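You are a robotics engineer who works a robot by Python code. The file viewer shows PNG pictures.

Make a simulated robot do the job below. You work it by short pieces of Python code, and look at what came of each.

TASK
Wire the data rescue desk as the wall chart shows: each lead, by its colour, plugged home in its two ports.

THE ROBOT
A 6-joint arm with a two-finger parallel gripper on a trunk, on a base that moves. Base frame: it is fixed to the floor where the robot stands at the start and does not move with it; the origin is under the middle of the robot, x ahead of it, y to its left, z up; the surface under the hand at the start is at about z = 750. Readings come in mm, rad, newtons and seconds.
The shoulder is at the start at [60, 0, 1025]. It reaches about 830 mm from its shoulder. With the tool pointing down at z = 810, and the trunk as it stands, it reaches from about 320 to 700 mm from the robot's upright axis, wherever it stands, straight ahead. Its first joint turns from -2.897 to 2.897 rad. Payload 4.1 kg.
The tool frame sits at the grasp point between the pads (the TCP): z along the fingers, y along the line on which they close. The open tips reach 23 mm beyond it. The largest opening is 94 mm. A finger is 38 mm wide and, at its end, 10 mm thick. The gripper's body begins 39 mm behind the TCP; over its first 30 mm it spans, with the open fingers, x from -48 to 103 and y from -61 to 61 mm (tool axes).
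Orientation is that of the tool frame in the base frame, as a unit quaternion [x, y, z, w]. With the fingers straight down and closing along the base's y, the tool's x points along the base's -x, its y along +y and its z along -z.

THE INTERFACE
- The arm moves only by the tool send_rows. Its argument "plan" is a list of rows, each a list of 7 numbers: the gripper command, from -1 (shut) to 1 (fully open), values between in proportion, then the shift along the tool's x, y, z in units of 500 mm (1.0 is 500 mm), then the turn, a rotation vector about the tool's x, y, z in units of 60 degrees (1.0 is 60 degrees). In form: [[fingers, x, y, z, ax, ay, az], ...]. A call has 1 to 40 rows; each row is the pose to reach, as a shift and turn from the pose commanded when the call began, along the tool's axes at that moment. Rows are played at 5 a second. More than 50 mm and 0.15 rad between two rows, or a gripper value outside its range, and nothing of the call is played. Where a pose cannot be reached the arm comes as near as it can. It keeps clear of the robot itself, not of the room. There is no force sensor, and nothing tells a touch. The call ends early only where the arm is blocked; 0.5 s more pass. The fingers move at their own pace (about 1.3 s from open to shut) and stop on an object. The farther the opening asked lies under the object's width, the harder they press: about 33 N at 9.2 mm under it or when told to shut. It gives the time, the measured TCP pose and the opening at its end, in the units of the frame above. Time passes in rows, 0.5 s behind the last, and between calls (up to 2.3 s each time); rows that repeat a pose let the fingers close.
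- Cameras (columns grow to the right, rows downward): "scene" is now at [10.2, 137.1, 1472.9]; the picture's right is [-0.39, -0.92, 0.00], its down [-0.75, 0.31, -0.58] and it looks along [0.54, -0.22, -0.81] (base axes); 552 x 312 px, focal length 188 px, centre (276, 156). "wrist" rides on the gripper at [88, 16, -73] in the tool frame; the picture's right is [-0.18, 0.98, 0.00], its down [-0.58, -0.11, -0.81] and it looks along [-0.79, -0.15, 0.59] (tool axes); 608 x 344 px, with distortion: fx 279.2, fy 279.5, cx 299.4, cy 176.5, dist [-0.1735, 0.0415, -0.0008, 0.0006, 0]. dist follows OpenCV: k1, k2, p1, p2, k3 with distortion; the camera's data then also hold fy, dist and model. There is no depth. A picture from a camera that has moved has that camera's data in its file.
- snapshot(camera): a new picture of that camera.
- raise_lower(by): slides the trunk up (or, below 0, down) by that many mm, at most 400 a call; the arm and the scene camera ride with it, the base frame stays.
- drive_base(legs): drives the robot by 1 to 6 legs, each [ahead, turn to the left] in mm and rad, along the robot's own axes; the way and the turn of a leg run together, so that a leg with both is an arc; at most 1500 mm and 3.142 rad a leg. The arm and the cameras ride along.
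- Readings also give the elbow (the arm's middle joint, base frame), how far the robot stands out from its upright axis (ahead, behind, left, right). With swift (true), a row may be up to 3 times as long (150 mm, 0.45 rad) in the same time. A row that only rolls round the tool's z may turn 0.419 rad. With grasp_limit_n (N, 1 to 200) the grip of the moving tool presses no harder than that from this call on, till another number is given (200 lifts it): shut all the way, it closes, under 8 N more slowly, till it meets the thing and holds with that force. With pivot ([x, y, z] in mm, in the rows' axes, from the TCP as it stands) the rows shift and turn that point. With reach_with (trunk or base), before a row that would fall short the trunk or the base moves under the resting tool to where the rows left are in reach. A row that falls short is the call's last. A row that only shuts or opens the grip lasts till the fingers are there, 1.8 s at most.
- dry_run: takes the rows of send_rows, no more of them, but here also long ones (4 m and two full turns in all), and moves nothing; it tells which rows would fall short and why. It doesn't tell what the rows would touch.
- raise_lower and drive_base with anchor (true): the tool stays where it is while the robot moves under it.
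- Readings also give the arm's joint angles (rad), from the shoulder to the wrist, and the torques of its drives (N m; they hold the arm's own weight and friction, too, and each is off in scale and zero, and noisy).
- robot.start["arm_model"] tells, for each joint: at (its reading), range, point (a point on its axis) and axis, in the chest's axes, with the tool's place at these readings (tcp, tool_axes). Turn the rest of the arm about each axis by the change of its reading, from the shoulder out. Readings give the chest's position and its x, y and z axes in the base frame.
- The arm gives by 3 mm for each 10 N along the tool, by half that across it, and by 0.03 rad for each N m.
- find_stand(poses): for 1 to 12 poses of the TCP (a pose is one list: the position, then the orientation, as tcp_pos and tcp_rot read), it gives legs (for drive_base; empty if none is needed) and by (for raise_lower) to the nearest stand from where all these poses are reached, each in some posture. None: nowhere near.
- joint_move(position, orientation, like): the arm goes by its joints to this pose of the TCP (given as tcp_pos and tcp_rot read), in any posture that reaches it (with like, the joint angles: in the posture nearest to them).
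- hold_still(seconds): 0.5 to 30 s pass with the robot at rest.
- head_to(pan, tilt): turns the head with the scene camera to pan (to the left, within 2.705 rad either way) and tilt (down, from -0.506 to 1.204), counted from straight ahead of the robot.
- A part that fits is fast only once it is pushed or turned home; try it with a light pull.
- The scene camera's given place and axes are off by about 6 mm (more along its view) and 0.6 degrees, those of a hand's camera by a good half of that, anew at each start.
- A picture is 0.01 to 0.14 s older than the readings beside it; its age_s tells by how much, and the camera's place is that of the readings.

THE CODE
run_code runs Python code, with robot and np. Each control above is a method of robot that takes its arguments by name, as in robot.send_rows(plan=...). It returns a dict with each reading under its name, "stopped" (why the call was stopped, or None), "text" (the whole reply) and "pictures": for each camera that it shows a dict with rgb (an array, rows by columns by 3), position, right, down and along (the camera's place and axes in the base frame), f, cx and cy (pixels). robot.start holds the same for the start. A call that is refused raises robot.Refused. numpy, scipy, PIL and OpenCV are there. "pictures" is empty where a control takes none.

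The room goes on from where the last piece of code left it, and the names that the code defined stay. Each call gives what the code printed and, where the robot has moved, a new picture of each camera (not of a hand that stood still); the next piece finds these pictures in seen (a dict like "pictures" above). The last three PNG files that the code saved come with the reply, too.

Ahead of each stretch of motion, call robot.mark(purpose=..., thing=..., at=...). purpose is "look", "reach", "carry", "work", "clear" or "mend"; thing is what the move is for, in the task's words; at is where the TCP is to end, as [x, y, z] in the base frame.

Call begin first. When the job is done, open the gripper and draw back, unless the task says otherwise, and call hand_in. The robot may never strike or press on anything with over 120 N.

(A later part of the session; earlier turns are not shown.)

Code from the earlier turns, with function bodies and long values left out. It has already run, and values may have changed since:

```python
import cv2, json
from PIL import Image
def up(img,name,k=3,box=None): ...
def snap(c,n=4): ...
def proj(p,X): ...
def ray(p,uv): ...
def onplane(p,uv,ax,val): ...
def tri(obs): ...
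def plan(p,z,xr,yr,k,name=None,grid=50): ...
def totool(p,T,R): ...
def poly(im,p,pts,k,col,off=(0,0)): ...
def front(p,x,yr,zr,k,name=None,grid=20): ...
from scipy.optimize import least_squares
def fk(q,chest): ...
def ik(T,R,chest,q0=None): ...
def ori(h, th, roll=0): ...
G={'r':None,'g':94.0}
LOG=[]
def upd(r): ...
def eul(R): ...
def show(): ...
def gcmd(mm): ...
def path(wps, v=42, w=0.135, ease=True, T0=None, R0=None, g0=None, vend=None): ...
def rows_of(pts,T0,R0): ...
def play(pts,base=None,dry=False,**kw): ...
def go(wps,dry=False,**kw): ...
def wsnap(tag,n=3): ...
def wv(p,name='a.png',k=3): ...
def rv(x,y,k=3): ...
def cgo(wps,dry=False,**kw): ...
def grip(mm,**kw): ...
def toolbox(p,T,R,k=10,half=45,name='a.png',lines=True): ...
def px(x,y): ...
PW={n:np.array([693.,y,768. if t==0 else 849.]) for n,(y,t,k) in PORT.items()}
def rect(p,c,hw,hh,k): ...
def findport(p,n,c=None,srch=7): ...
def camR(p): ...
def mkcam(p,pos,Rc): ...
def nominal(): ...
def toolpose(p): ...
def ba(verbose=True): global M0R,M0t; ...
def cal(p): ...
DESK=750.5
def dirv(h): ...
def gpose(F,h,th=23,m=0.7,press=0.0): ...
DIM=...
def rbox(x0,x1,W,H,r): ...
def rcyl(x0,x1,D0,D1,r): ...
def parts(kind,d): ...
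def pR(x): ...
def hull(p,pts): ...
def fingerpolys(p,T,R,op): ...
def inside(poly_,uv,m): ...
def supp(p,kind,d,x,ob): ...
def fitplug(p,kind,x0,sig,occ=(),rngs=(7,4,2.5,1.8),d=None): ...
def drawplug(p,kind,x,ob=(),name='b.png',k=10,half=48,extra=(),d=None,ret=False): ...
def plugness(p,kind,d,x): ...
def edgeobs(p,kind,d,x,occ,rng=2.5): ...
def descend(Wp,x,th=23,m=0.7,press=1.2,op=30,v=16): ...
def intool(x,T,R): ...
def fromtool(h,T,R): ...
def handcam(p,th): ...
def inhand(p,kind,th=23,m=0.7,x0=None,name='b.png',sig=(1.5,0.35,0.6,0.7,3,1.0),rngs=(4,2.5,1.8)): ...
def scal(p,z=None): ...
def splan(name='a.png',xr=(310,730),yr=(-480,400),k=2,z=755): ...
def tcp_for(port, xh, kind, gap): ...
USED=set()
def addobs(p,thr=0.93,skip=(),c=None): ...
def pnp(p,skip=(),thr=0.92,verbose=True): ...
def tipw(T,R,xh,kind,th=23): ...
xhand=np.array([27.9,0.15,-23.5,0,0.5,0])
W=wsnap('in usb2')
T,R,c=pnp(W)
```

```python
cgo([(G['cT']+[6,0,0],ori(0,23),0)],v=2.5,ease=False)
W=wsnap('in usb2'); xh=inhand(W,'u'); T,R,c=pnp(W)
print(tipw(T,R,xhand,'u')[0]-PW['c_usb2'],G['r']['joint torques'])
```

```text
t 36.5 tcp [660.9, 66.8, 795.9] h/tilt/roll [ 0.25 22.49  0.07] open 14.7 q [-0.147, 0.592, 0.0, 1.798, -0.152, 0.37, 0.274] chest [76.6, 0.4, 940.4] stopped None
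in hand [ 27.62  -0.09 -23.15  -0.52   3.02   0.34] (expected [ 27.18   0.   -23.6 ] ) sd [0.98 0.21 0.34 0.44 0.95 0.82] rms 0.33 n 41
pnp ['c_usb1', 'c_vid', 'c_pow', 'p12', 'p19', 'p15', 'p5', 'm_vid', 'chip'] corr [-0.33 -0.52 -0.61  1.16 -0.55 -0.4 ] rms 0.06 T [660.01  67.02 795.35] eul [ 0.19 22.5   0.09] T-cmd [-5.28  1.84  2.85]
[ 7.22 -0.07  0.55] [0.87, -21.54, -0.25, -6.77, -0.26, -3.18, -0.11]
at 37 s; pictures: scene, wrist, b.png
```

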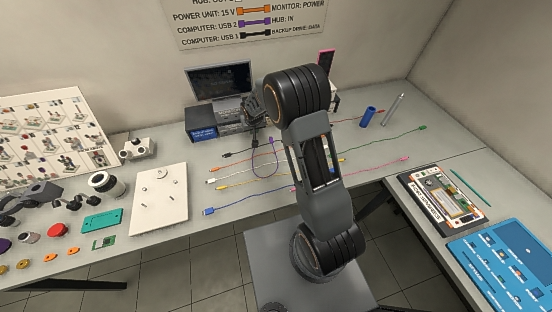

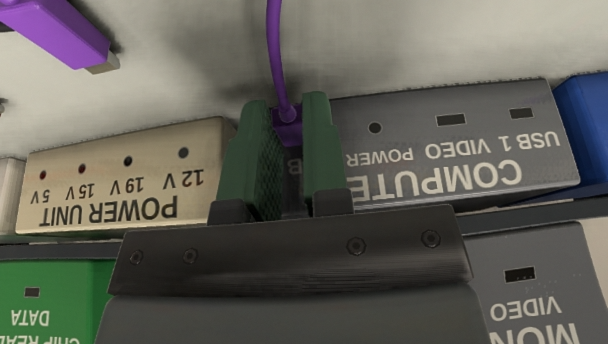

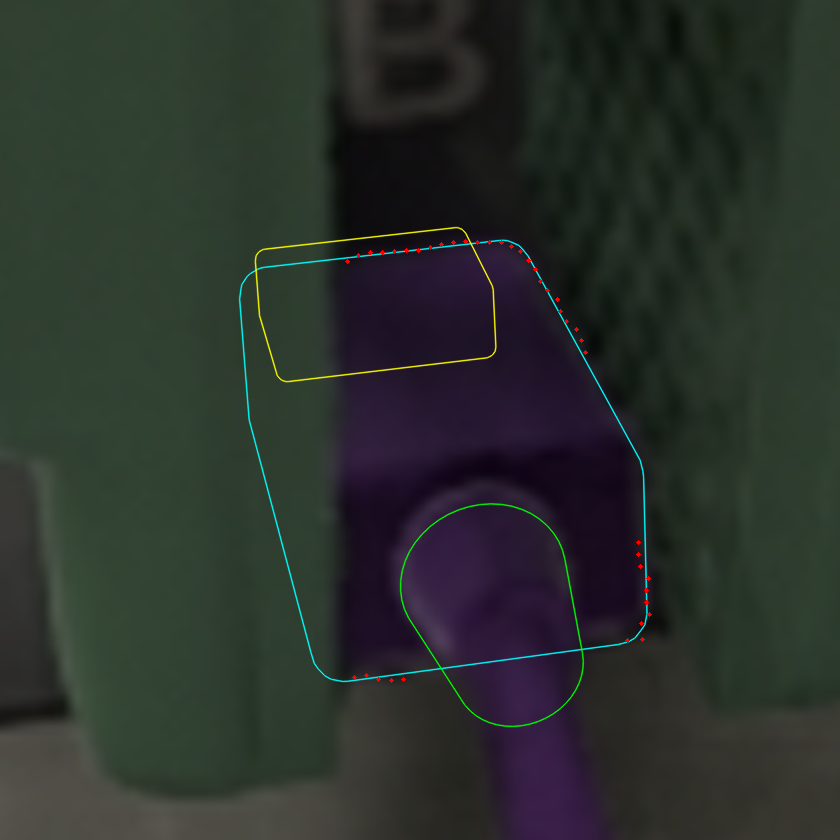

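```python
cgo([(G['cT']+[2.5,0,0],ori(0,23),0)],v=2.5,ease=False)
W=wsnap('in usb2'); xh=inhand(W,'u'); T,R,c=pnp(W)
print(tipw(T,R,xhand,'u')[0]-PW['c_usb2'],G['r']['joint torques'])
```

```text
t 36.9 tcp [661.0, 66.8, 796.0] h/tilt/roll [ 0.25 22.26  0.07] open 14.7 q [-0.145, 0.593, 0.0, 1.792, -0.145, 0.377, 0.267] chest [75.6, -0.0, 940.5] stopped None
in hand [ 27.71  -0.1  -23.19  -0.48   2.57   0.16] (expected [ 27.18   0.   -23.6 ] ) sd [0.96 0.21 0.35 0.47 0.92 0.9 ] rms 0.48 n 41
pnp ['c_usb1', 'c_vid', 'c_pow', 'p12', 'p19', 'p15', 'p5', 'm_vid', 'chip'] corr [ 0.15  0.14 -0.22  0.11 -0.37  0.27] rms 0.05 T [660.2   67.07 795.45] eul [ 0.19 22.2   0.09] T-cmd [-7.59  1.89  2.95]
[ 7.29 -0.02  0.45] [2.57, -22.13, -0.34, -7.73, -0.43, -4.04, -0.08]
at 37 s; pictures: scene, wrist, b.png
```

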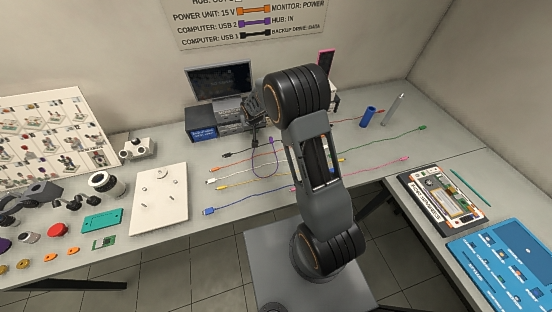

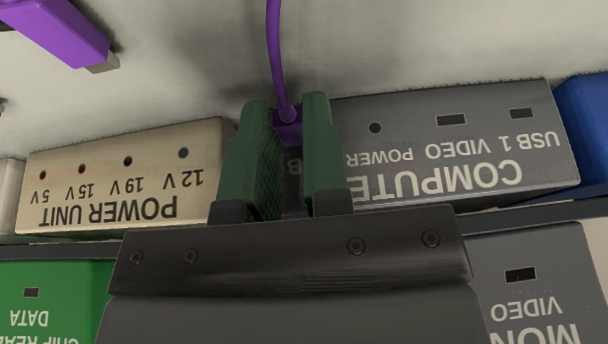

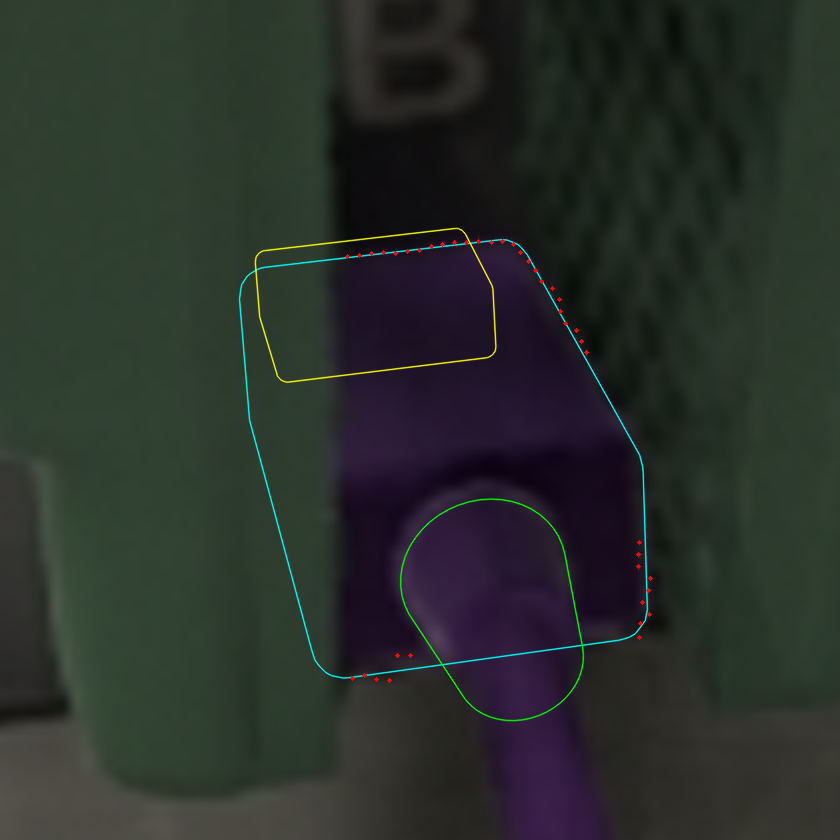

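```python
cgo([(G['cT']+[-10,0.7,1.5],ori(0,23),0)],v=5,ease=False)
W=wsnap('pull usb2'); xh=inhand(W,'u',name=None); T,R,c=pnp(W)
print(tipw(T,R,xhand,'u')[0]-PW['c_usb2'],G['r']['joint torques'])
```

```text
t 37.7 tcp [660.5, 66.8, 795.4] h/tilt/roll [ 0.27 23.07  0.18] open 14.7 q [-0.147, 0.581, 0.0, 1.817, -0.161, 0.346, 0.283] chest [78.2, -0.6, 939.9] stopped None
in hand [ 27.51   0.02 -23.05  -0.01   3.31   0.73] (expected [ 27.18   0.   -23.6 ] ) sd [0.94 0.26 0.34 0.57 0.87 0.85] rms 0.36 n 39
pnp ['c_usb1', 'c_vid', 'c_pow', 'p12', 'p19', 'p15', 'p5', 'm_vid', 'chip'] corr [-0.05  0.1  -0.26  0.38 -0.73 -0.37] rms 0.05 T [659.69  67.02 794.9 ] eul [ 0.22 23.18  0.2 ] T-cmd [1.9  1.13 0.9 ]
[ 7.18 -0.01  0.52] [0.92, -22.45, -0.36, -2.57, 0.08, 0.56, -0.06]
at 38 s; pictures: scene, wrist
```

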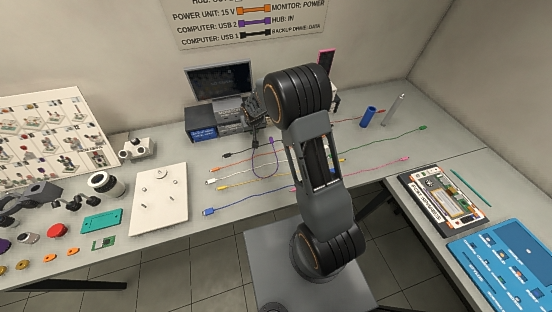

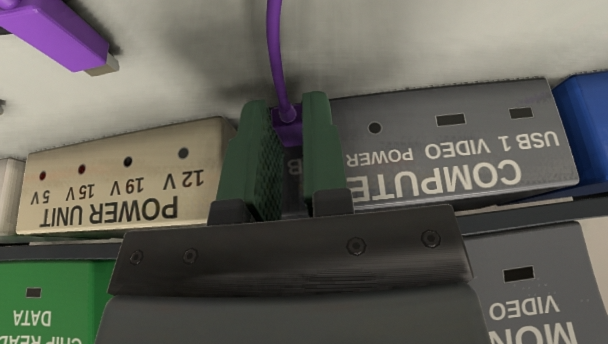

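```python
USED.add('c_usb2'); DONE=['purple:c_usb2']
Wst=[p for p in LOG if p['tag']=='standoff usb2'][0]
T_,R_,cst=pnp(Wst,verbose=False)
xR,sd,r,ob=fitplug(cst,'u',[618,2,DESK+5.2,0,-9,0],[6,6,0.5,8,5,3],(),(8,5,2.5,1.8)); print(xR,sd,r.std())
drawplug(cst,'u',xR,ob,'a.png',k=7,half=65)
plan(cst,752.7,(560,660),(-60,60),9,'b.png',10)
```

```text
[615.76  -0.14 755.18 -13.77 -10.6    0.02] [0.51 0.42 0.35 0.76 0.9  1.39] 0.5530138233944812
at 38 s; pictures: a.png, b.png
```

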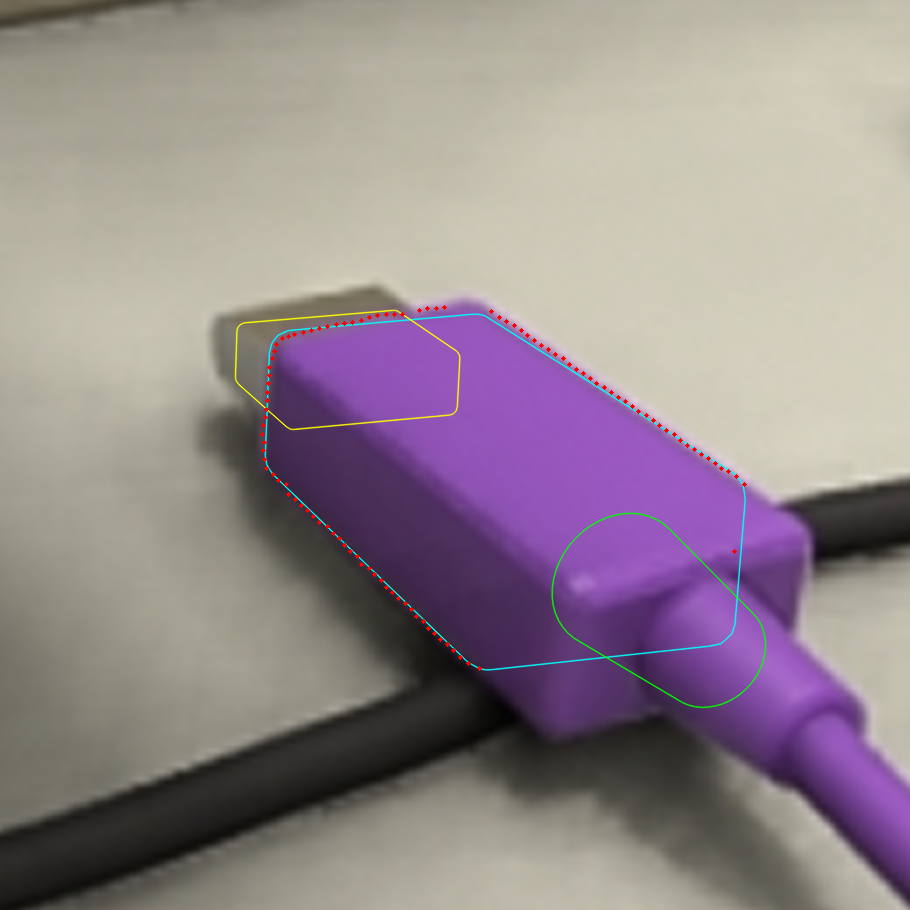

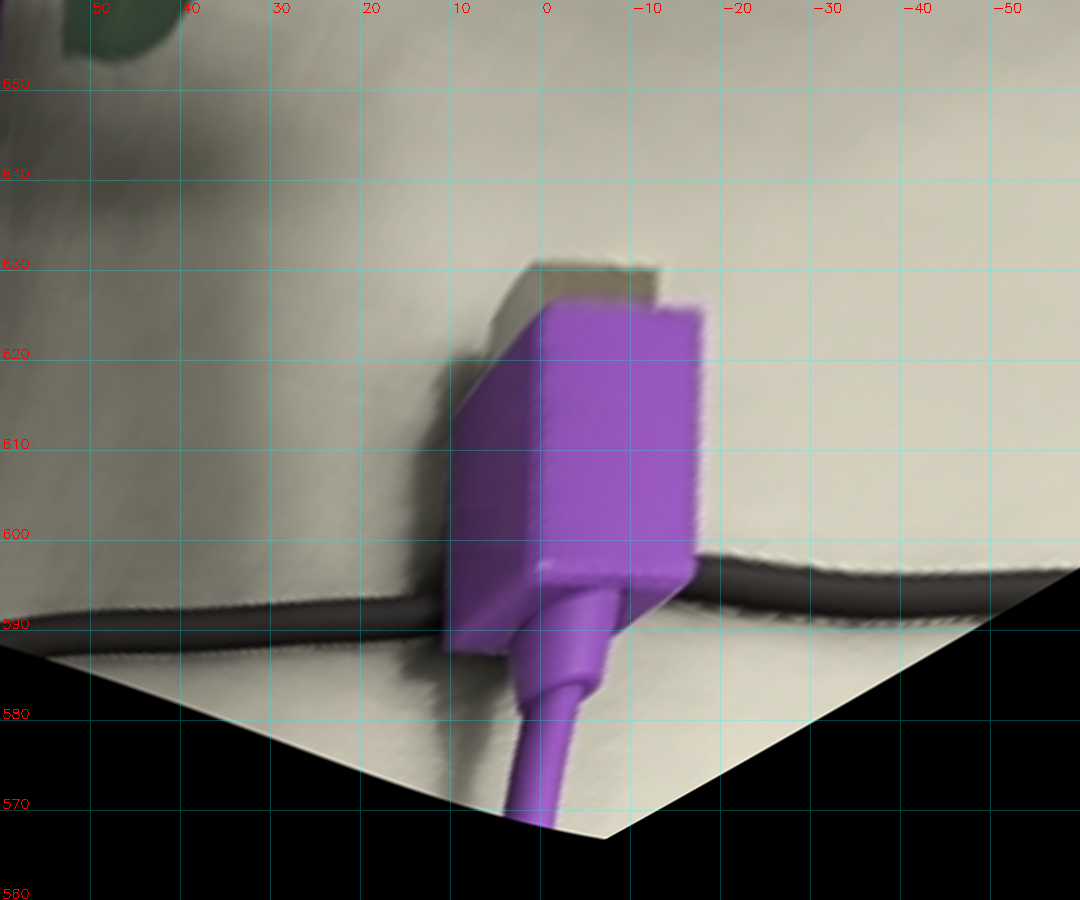

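```python
DESK=750.8
def coarse(p,kind,x0,sig,occ=()):
    # region match: plug colour inside the outline, other colours in a ring outside
    d=DIM[kind]; PL=plugness(p,kind,d,np.array(x0,float)); body,tip,rel=parts(kind,d); body=body[::3]
    cab=np.concatenate([rel,rcyl(-d['L']-25,-d['L'],7,7.5,0.1)])[::6]
    c=proj(p,np.array(x0[:3])); a0,b0=int(max(c[0]-90,0)),int(max(c[1]-90,0)); PL=PL[b0:b0+180,a0:a0+180]-0.5
    for o in occ: 
        mk=np.zeros(PL.shape,np.uint8); cv2.fillConvexPoly(mk,np.int32(o-[a0,b0]),1); PL=PL*(1-mk)
    def sc(x):
        R=pR(x); mk=np.zeros(PL.shape,np.uint8)
        for P_ in(body,rel[::6]): cv2.fillConvexPoly(mk,np.int32((hull(p,P_@R.T+x[:3])[0]-[a0,b0]-0.5)*16),255,cv2.LINE_AA,4)
        return -(PL*mk).sum()/255+4*(((x-x0)/sig)**2).sum()
    x0=np.array(x0,float); sig=np.array(sig,float); x=x0.copy(); best=sc(x); rng=np.random.default_rng(0)
    for it in range(700):
        y=x+sig*rng.normal(size=6)*(0.6 if it<200 else 0.2 if it<450 else 0.07)*(rng.random(6)<0.6); v=sc(y)
        if v<best: x,best=y,v
    return x
def locate(p,kind,x0,sig,occ=(),name='b.png',k=8,half=55):
    xc=coarse(p,kind,x0,sig,occ); sig=np.array(sig,float); xs=np.where(sig>0.6,xc,x0)
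    x,sd,r,ob=fitplug(p,kind,xs,sig,occ,(3,2.2,1.8)); print('plug',x,'sd',sd,'rms %.2f n %d'%(r.std(),len(r)))
    if name: drawplug(p,kind,x,ob,name,k=k,half=half)
    return x
xR=locate(cst,'u',[614,2,DESK+5.2,2,-9,0],[5,5,0.4,8,5,3],name='a.png',k=7,half=65)
def gpose6(x,kind,th=23,m=0.7,deep=0.0):
    # grip pose in the plug's own frame
    t=np.radians(th); Rp=pR(x); o=np.array([19*np.cos(t)+23*np.sin(t)+m,0,-(19*np.sin(t)+23*np.cos(t))+DIM[kind]['H']/2+deep])
    return x[:3]-Rp@o,Rp@ori(0,th)
def release(op=27):
    cgo([(G['cT']+[1.5,0,0],G['cR'],G['g'])],ease=False) if False else None
    return grip(op)
robot.mark(purpose="clear",thing="purple plug in COMPUTER: USB 2",at=[640,67,825])
grip(27)
Tg,Rg=gpose6(xR,'u'); print(Tg,eul(Rg))
robot.mark(purpose="reach",thing="purple lead, second plug",at=list(Tg))
cgo([(G['cT']+[-14,0,24],ori(0,23),27),([615,40,835],ori(1,18),30),(Tg+[-3,0,38],Rg,32)],v=30)
W=wsnap('hover purple R'); wv(W); T,R,c=pnp(W)
xR=locate(c,'u',xR,[2,2,0.4,3,3,2],fingerpolys(c,T,R,W['open']))
```

```text
plug [614.77   2.07 756.78  -0.93  -0.55  -5.  ] sd [0.4  0.34 0.33 1.06 0.58 1.38] rms 0.58 n 156
t 38.5 tcp [657.8, 67.8, 795.0] h/tilt/roll [ 0.41 22.85  0.27] open 26.6 q [-0.145, 0.581, 0.0, 1.819, -0.147, 0.349, 0.269] chest [78.3, 0.6, 939.7] stopped None
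[587.86   4.56 780.55] [-0.89 22.45 -5.  ]
t 40.5 tcp [586.1, 5.9, 817.9] h/tilt/roll [-0.63 22.65 -4.9 ] open 32.0 q [-0.054, 0.347, 0.0, 2.115, -0.349, 0.305, 0.361] chest [78.4, 0.6, 939.7] stopped None
pnp ['c_usb1', 'c_vid', 'c_pow', 'p12', 'p5', 'h_pow', 'h_in', 'h_out1', 'h_out2', 'm_vid', 'm_pow', 'dock'] corr [-0.34  0.    0.07  1.22  0.73  0.28] rms 0.03 T [584.85   6.01 818.74] eul [-0.59 22.56 -4.78] T-cmd [-0.01  1.45  0.2 ]
plug [613.74   2.28 757.44  -3.82  -1.32  -3.64] sd [0.6  0.16 0.32 0.45 0.82 1.29] rms 0.39 n 102
at 41 s; pictures: scene, wrist, a.png, b.png
```

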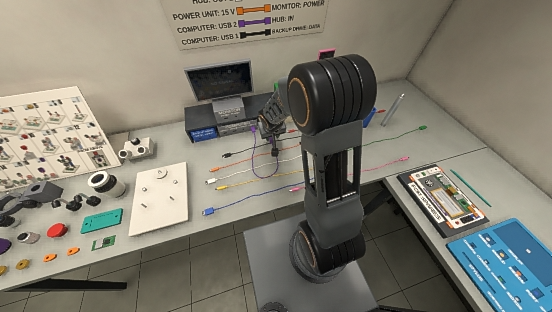

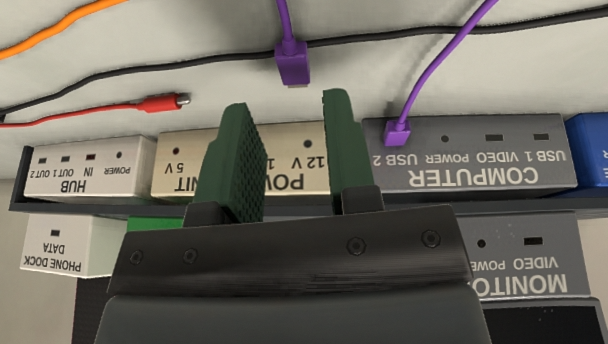

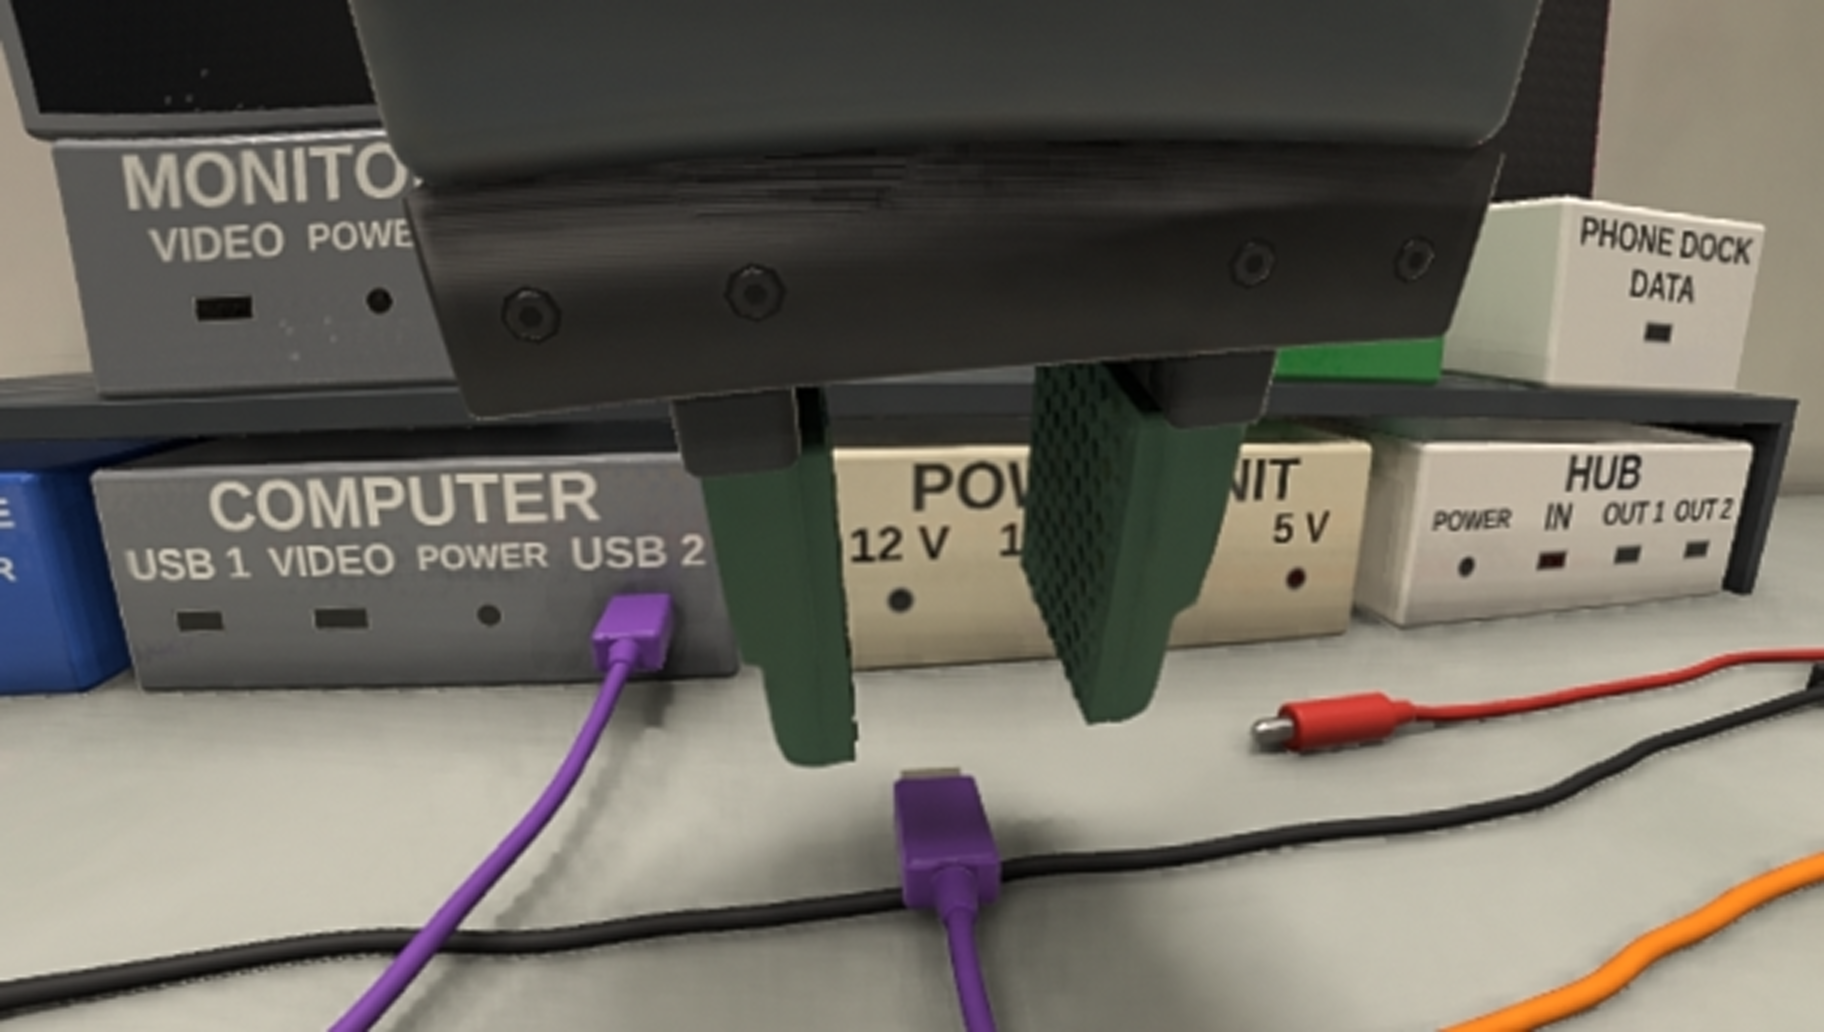

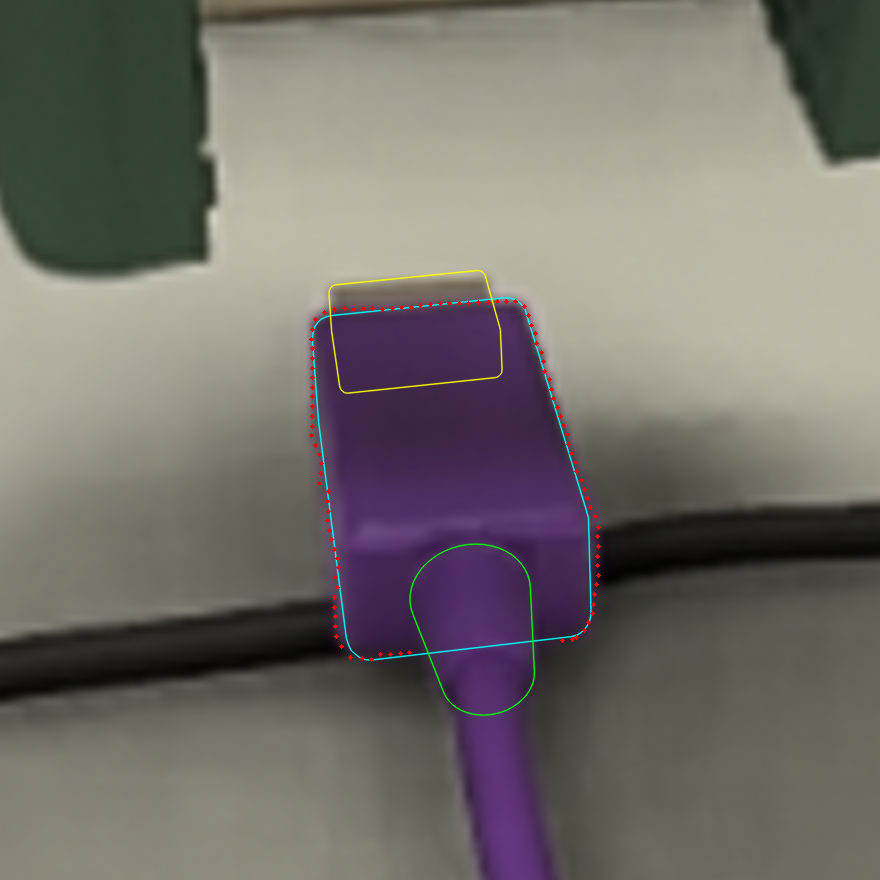

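```python
def multifit(cams,kind,x0,sig,occs=None,rngs=(4,2.5,1.8,1.8),name='b.png',half=50):
    d=DIM[kind]; x0=np.array(x0,float); x=x0.copy(); sig=np.array(sig,float); occs=occs or [()]*len(cams)
    for rng in rngs:
        obs=[edgeobs(p,kind,d,x,o,rng) for p,o in zip(cams,occs)]
        f=lambda z:np.r_[(lambda r:np.sign(r)*np.sqrt(2*(np.sqrt(1+r*r)-1)))(np.concatenate([supp(p,kind,d,z,ob) for p,ob in zip(cams,obs)])/0.3)*0.5,(z-x0)/sig]
        s=least_squares(f,x); x=s.x
    print('plug',x,'sd',np.sqrt(np.diag(np.linalg.inv(s.jac.T@s.jac))),'rms',[supp(p,kind,d,x,ob).std().round(2) for p,ob in zip(cams,obs)])
    if name: Image.fromarray(np.hstack([drawplug(p,kind,x,ob,k=8,half=half,ret=True) for p,ob in zip(cams,obs)])).save(name)
    return x
chov=c
xR=multifit([cst,chov],'u',[611,3,759.5,-1,0,0],[5,5,5,8,8,8],half=56)
xL=locate(chov,'u',[688,67.4,771,0,0,0],[1.5,0.5,0.5,0.5,1,1],name='a.png',k=12,half=30)
```

```text
plug [613.86   2.45 757.32  -3.14  -1.78  -3.03] sd [0.09 0.11 0.15 0.37 0.54 1.09] rms [np.float64(0.39), np.float64(0.38)]
plug [687.6   67.42 771.44   0.63   1.61  -0.73] sd [0.93 0.2  0.32 0.36 0.68 0.81] rms 0.26 n 64
at 41 s; pictures: b.png, a.png
```

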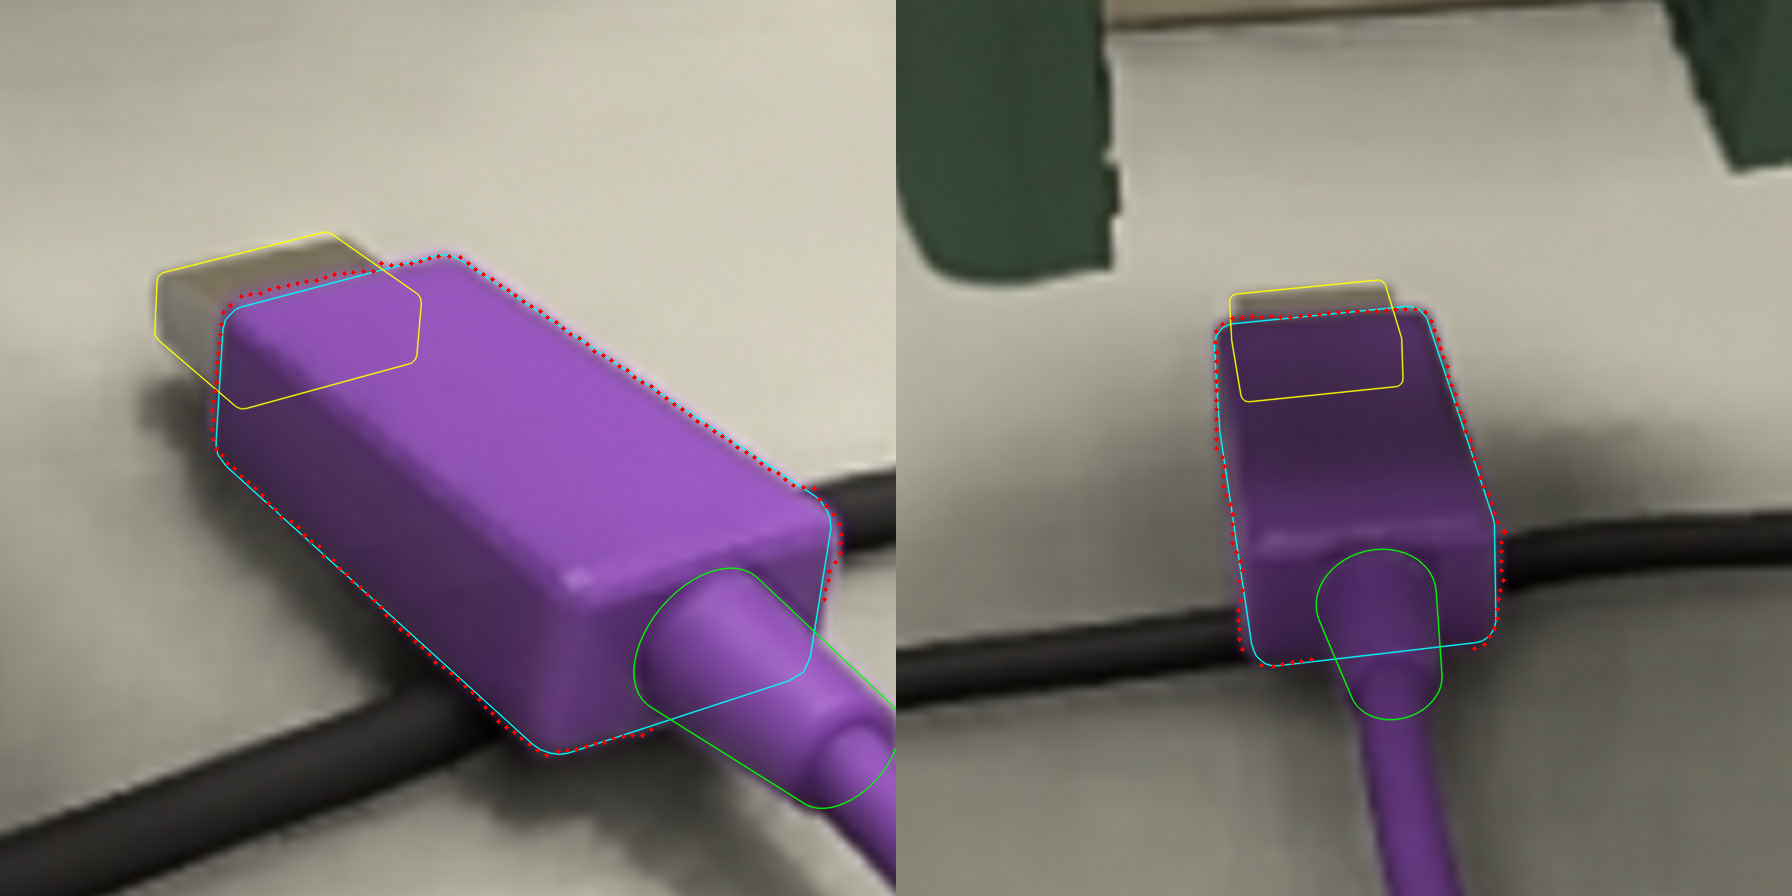

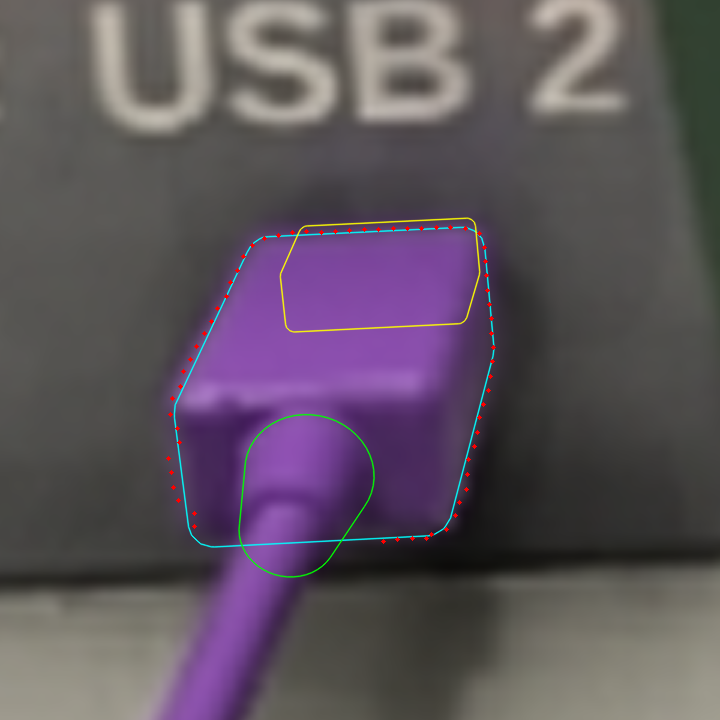

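```python
def fitdims(items,kind,keys=('L','W','H','r')):
    d=dict(DIM[kind]); xs=[np.array(x,float) for _,x in items]
    for rng in(2.5,1.8):
        obs=[[edgeobs(p,kind,d,x,(),rng) for p in cams] for (cams,_),x in zip(items,xs)]
        def mk(z):
            dd=dict(d,**dict(zip(keys,z[:len(keys)]))); 
            if kind=='b': dd['H']=dd['W']
            return dd
        def f(z):
            dd=mk(z); o=[]
            for j,((cams,_),ob) in enumerate(zip(items,obs)):
                x=z[len(keys)+6*j:len(keys)+6*j+6]; o+=[supp(p,kind,dd,x,b) for p,b in zip(cams,ob)]+[(x-xs[j])/20]
            return np.concatenate(o)
        s=least_squares(f,np.r_[[d[k] for k in keys],np.concatenate(xs)],loss='soft_l1',f_scale=0.3); d=mk(s.x); xs=list(s.x[len(keys):].reshape(-1,6))
    print({k:round(float(d[k]),2) for k in keys},xs,s.fun.std()); return d,xs
d_,xs_=fitdims([([cst,chov],xR)],'u')
```

```text
{'L': 27.74, 'W': 15.86, 'H': 9.81, 'r': 1.45} [array([614.05,   2.35, 757.5 ,  -3.37,  -1.06,  -1.39])] 0.2703424667437074
at 41 s; pictures: none, as the robot has not moved
```

```python
DIM['u'].update(L=27.65,W=15.8,H=9.9)
xR=np.array([614.0,2.4,757.4,-3.3,-1.2,-1.0])
def descend6(Tm,x,kind,th=23,m=0.7,deep=0.,press=0.,op=28,v=16):
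    T,R=gpose6(x,kind,th,m,deep); e=G['cT']-Tm
    Tc=T+e-[0,0,press]; mid=Tc+[0,0,0.4*(G['cT'][2]-Tc[2])]
    cgo([(mid,R,op),(Tc,R,op)],v=v); print('target',T,'offset',e)
    return T,R
Tm=pnp(W,verbose=False)[0]
descend6(Tm,xR,'u',deep=1.2,press=0.6)
W=wsnap('at purple R'); T,R,c=pnp(W)
x=locate(c,'u',xR,[0.5,0.5,0.5,1,1,1],fingerpolys(c,T,R,W['open']),name='a.png'); print('rel',ori(0,23)@R.T@(x[:3]-T))
```

```text
t 41.8 tcp [587.9, 4.2, 780.9] h/tilt/roll [-3.21 21.84 -0.9 ] open 29.0 q [-0.028, 0.449, 0.0, 2.112, -0.225, 0.209, 0.293] chest [78.3, 0.6, 939.7] stopped None
target [587.37   4.33 780.41] offset [ 0.01 -1.45 -0.2 ]
pnp ['c_usb1', 'c_vid', 'c_pow', 'p12', 'p5', 'h_pow', 'h_in', 'h_out1', 'h_out2', 'm_vid', 'm_pow', 'dock'] corr [-1.2   0.05 -0.6   1.08  0.55 -0.49] rms 0.07 T [586.65   4.31 779.82] eul [-3.24 21.82 -0.82] T-cmd [-0.72  1.43  0.21]
plug [613.54   3.92 757.29   1.91  -1.16  -1.55] sd [0.43 0.09 0.21 0.39 0.48 0.78] rms 0.34 n 100
rel [ 27.32   1.45 -21.95]
at 42 s; pictures: scene, wrist, a.png
```

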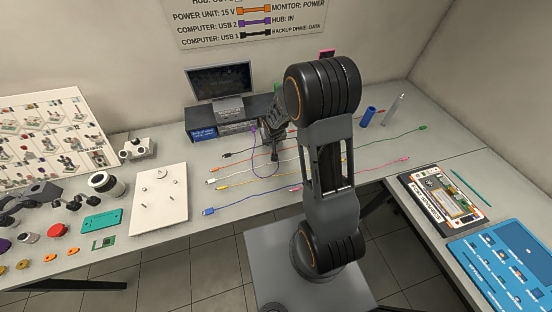

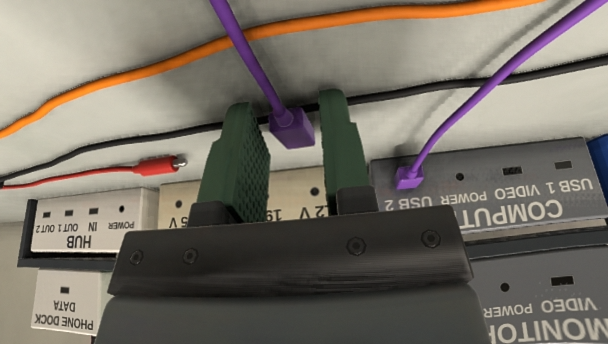

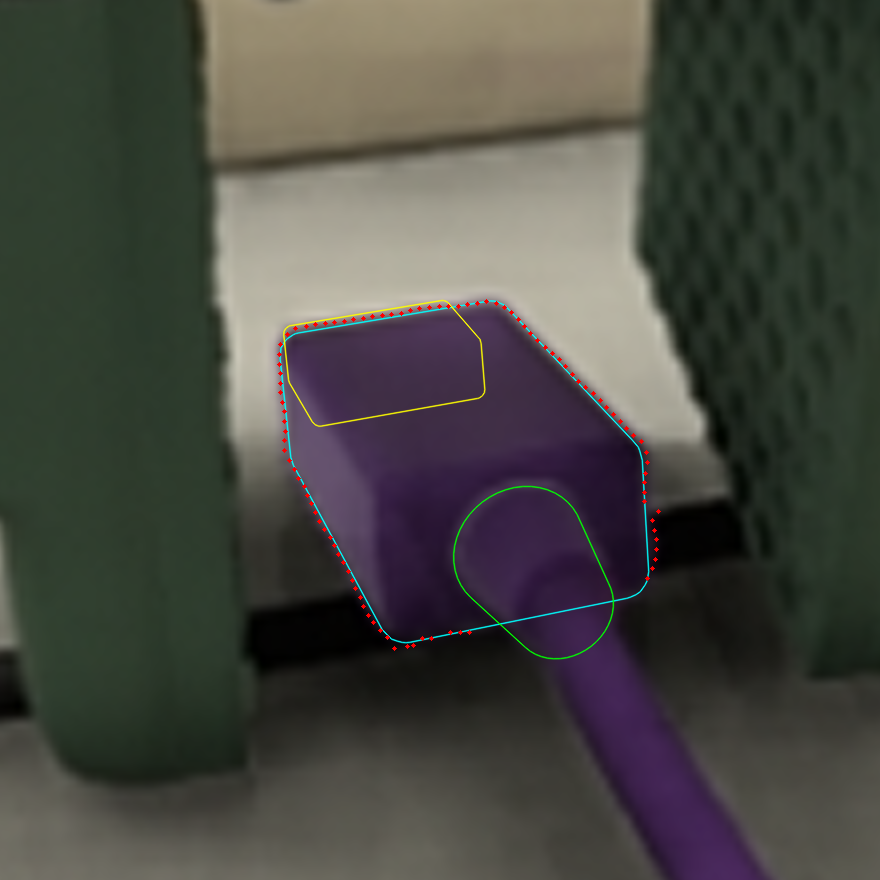

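```python
grip(0)
W=wsnap('grip purple R'); xh=inhand(W,'u',x0=np.array([27.3,0,-22,0,0,0]),name='a.png')
Tst=tcp_for('h_in',xh,'u',14)
robot.mark(purpose="carry",thing="purple lead to HUB: IN",at=list(Tst))
cgo([(G['cT']+[0,-4,28],ori(-3,23),0),([590,-90,830],ori(-12,23),0),([608,-205,815],ori(-6,23),0),(Tst+[-10,2,1.5],ori(0,23),0),(Tst,ori(0,23),0)],v=34)
W=wsnap('standoff h_in'); xh=inhand(W,'u',x0=xh); wv(W,'c.png'); T,R,c=pnp(W)
print(tipw(T,R,xh,'u')[0]-PW['h_in'],tipw(T,R,xh,'u')[1],G['r']['joint torques'])
```

```text
t 42.6 tcp [587.9, 4.3, 780.9] h/tilt/roll [-3.21 21.84 -0.9 ] open 14.7 q [-0.028, 0.449, 0.0, 2.112, -0.225, 0.208, 0.293] chest [78.4, 0.6, 939.7] stopped None
in hand [ 28.11   0.17 -21.96  -0.33   0.92   0.12] (expected [ 27.3   0.  -22. ] ) sd [0.96 0.25 0.35 0.53 0.82 0.92] rms 0.34 n 31
t 45.3 tcp [638.0, -233.8, 793.1] h/tilt/roll [ 0.27 23.32  0.18] open 14.7 q [0.499, 0.668, 0.0, 1.669, 0.429, 0.483, -0.853] chest [78.3, 0.5, 939.7] stopped None
in hand [ 28.46   0.14 -21.46  -0.08   1.12   0.8 ] (expected [ 28.11   0.17 -21.96] ) sd [0.98 0.27 0.35 0.58 0.9  0.89] rms 0.68 n 32
pnp ['p15', 'p5', 'h_pow', 'h_out2'] corr [ 0.25 -0.52 -0.57  0.43  0.15 -0.26] rms 0.03 T [ 637.42 -234.49  792.46] eul [ 0.24 23.25  0.24] T-cmd [-0.78  0.81 -0.44]
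[-14.34   1.05   0.25] [0.15 1.36 1.04] [-0.1, -25.25, -0.34, -4.26, 0.25, -0.53, 0.02]
at 45 s; pictures: scene, wrist, a.png, b.png, c.png
```

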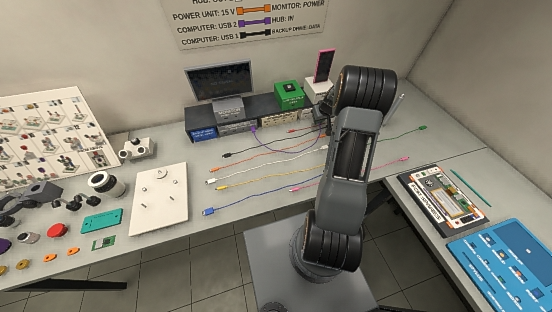

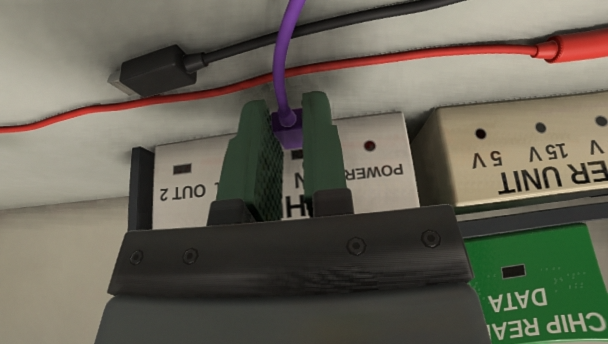

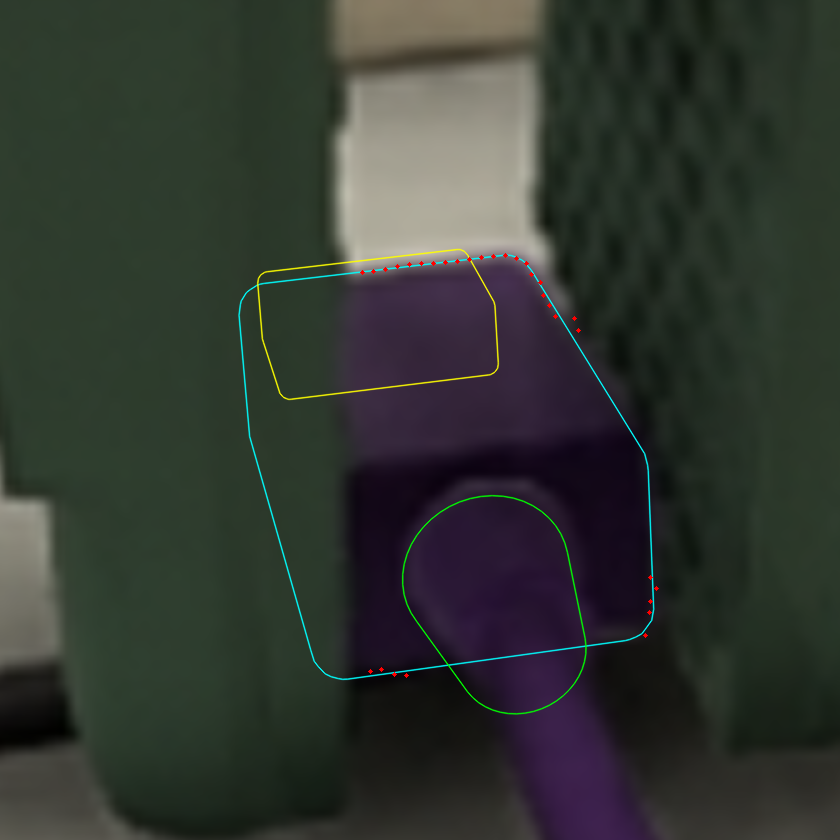

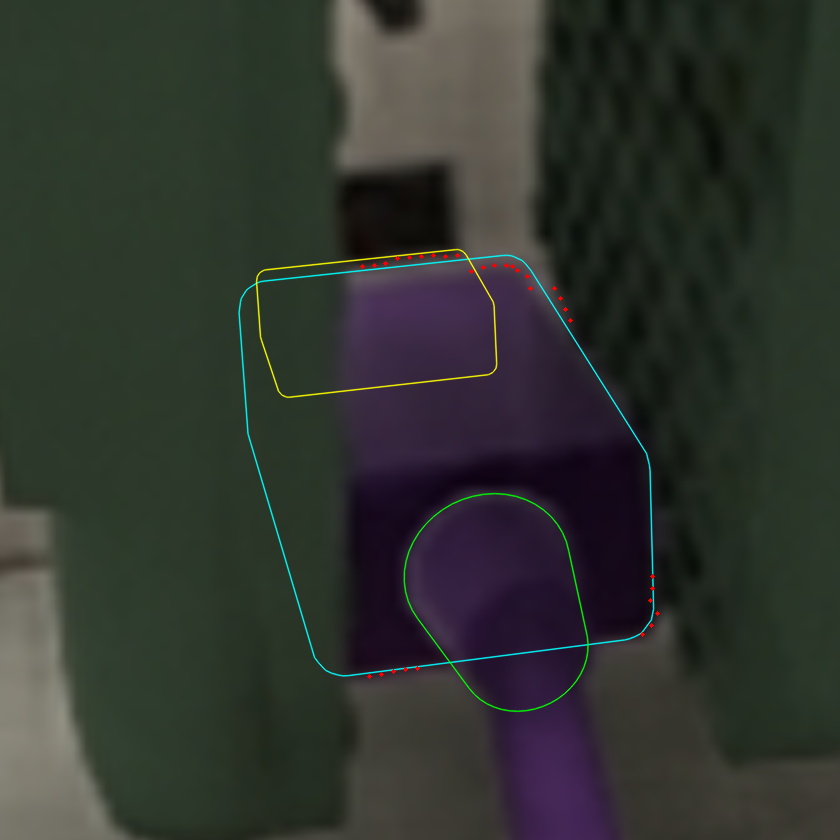

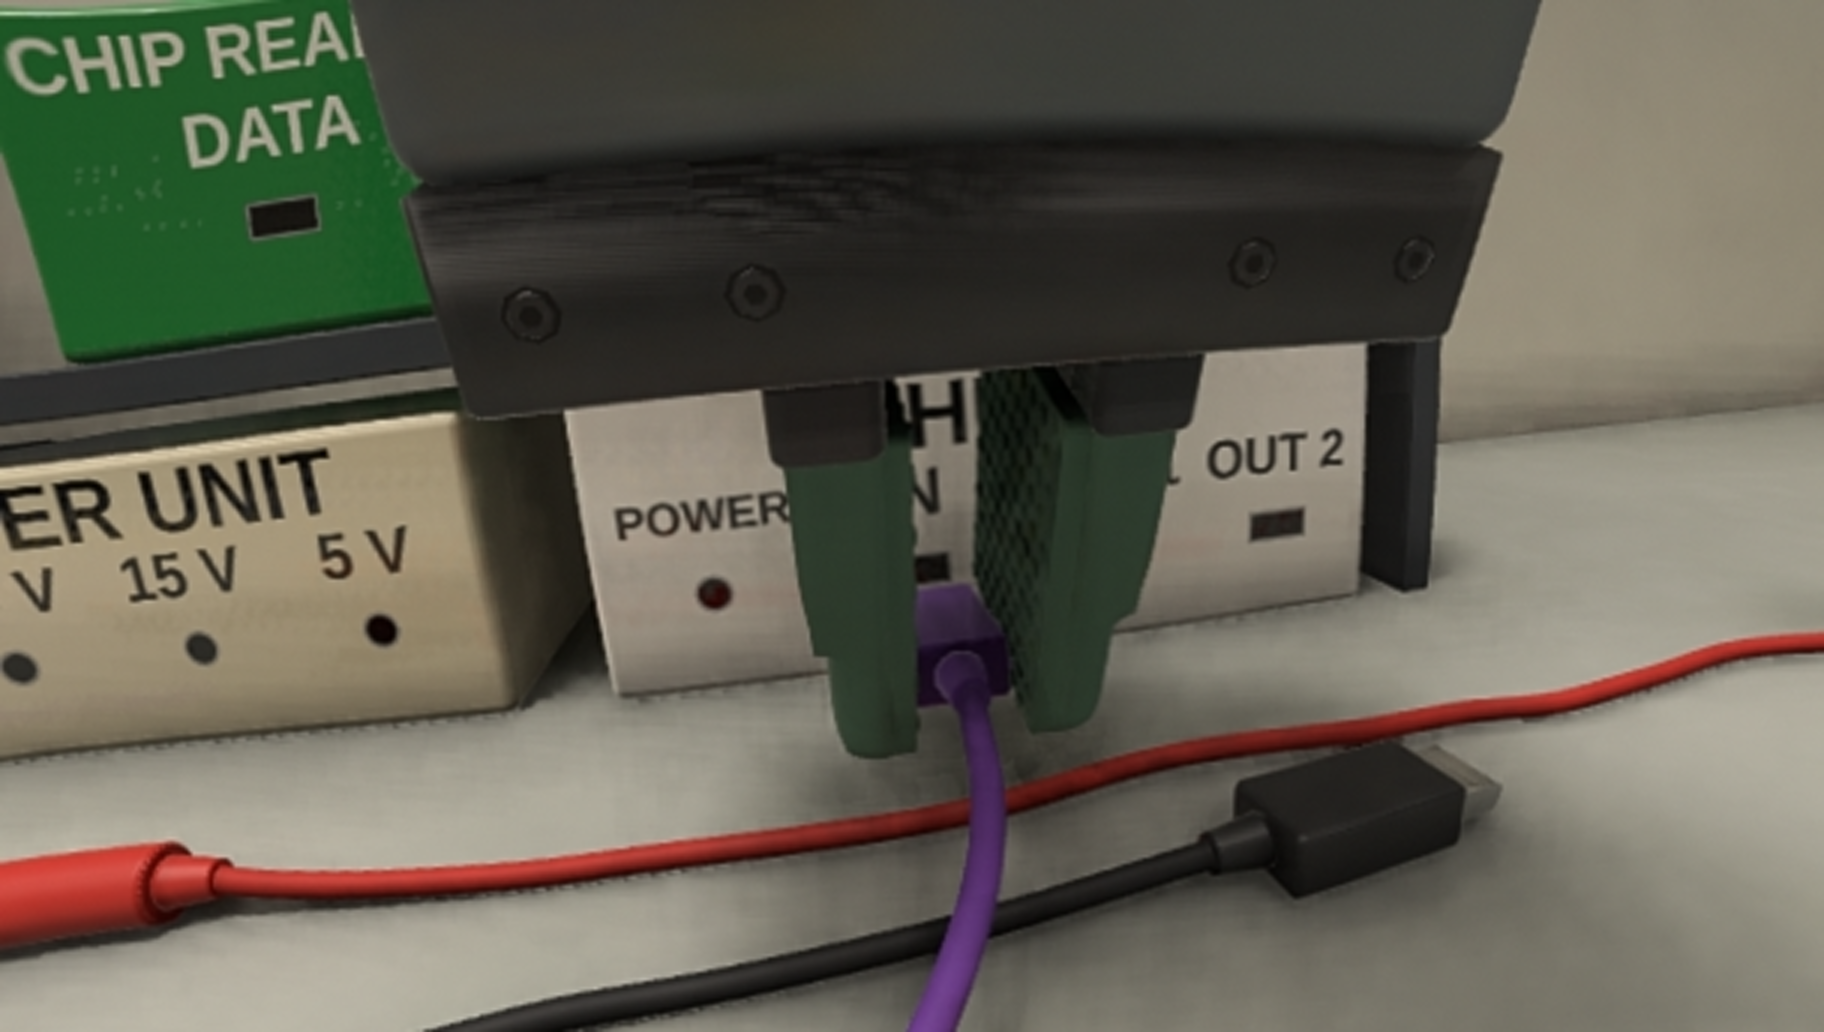

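```python
ZB=0.3
def err(port,xh,kind,th=23,tag=''):
    W=wsnap(tag+' '+port); T,R,c=pnp(W,skip=(port,),verbose=False); tp,an=tipw(T,R,xh,kind,th); e=tp-PW[port]
    print(tag,'tip-port',e,'ang',an,'T-cmd',T-G['cT'],'tau',G['r']['joint torques']); G['W']=W; G['c']=c; G['Tp']=T; G['Rp']=R
    return e
def shift(d,v=7,R=None):
    R=G['cR'] if R is None else R; d=np.array(d,float)
    pts=path([(G['cT']+d,R,G['g'])],T0=G['cT'],R0=G['cR'],v=v,ease=np.linalg.norm(d)>2.5*v)
    quiet(pts)
def quiet(pts,**kw):
    import io,contextlib
    b=io.StringIO()
    with contextlib.redirect_stdout(b): r=play(pts,base=(G['cT'],G['cR']),**kw)
    if r['stopped']: print(b.getvalue())
    return r
def lineup(port,xh,kind,th=23,e=None,tol=0.5):
    e=err(port,xh,kind,th,'standoff') if e is None else e
    for it in range(3):
        if e[0]>-4.5 and abs(e[1])<tol and abs(e[2]-ZB)<tol: break
        shift([max(-e[0]-(2.5 if it==0 else 1.2),0),-e[1],ZB-e[2]]); e=err(port,xh,kind,th,'lined')
    return e
def push(port,xh,kind,e,th=23,home=7.3,over=6.5):
    c0=G['cT'].copy(); R=G['cR']; lat=np.array([0,-e[1],ZB-e[2]])*0.8; d=-e[0]+home+over
    pts=path([(c0+lat+[max(-e[0]-0.3,0.5),0,0],R,0),(c0+lat+[d,0,-0.2],R,0)],T0=c0,R0=R,v=3,ease=False); quiet(pts)
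    G['over']=over
    return err(port,xh,kind,th,'pushed')
def pull(port,xh,kind,th=23):
    shift([-(G['over']+3.0),0,0.2],v=5); return err(port,xh,kind,th,'pulled')
xh=np.array([27.8,0.1,-21.9,0,0.4,0])
robot.mark(purpose="work",thing="purple plug into HUB: IN",at=[660,-235,793])
e=lineup('h_in',xh,'u')
if abs(e[1])<0.6 and abs(e[2]-ZB)<0.6:
    e=push('h_in',xh,'u',e); inhand(G['W'],'u',x0=xh)
```

```text
standoff tip-port [-14.99   1.03  -0.3 ] ang [0.24 0.65 0.24] T-cmd [-0.77  0.81 -0.44] tau [-0.1, -25.25, -0.34, -4.26, 0.25, -0.53, 0.02]
lined tip-port [-2.31 -0.17  0.98] ang [0.24 0.56 0.26] T-cmd [-0.55  0.63  0.3 ] tau [0.21, -26.29, -0.31, -4.17, 0.32, -0.5, -0.07]
lined tip-port [-0.22  0.27  0.28] ang [0.27 0.7  0.26] T-cmd [0.38 0.89 0.18] tau [-0.1, -25.37, -0.41, -4.66, 0.09, -0.42, 0.04]
pushed tip-port [ 8.4  -0.25  0.21] ang [0.25 0.2  0.33] T-cmd [-4.83  0.56  0.61] tau [-3.91, -26.97, -0.29, -6.38, 0.82, -1.93, -0.03]
in hand [ 27.71   0.07 -21.75   0.31  -0.91  -0.31] (expected [ 27.8   0.1 -21.9] ) sd [0.96 0.26 0.35 0.56 0.75 0.93] rms 0.31 n 28
at 48 s; pictures: scene, wrist, b.png
```

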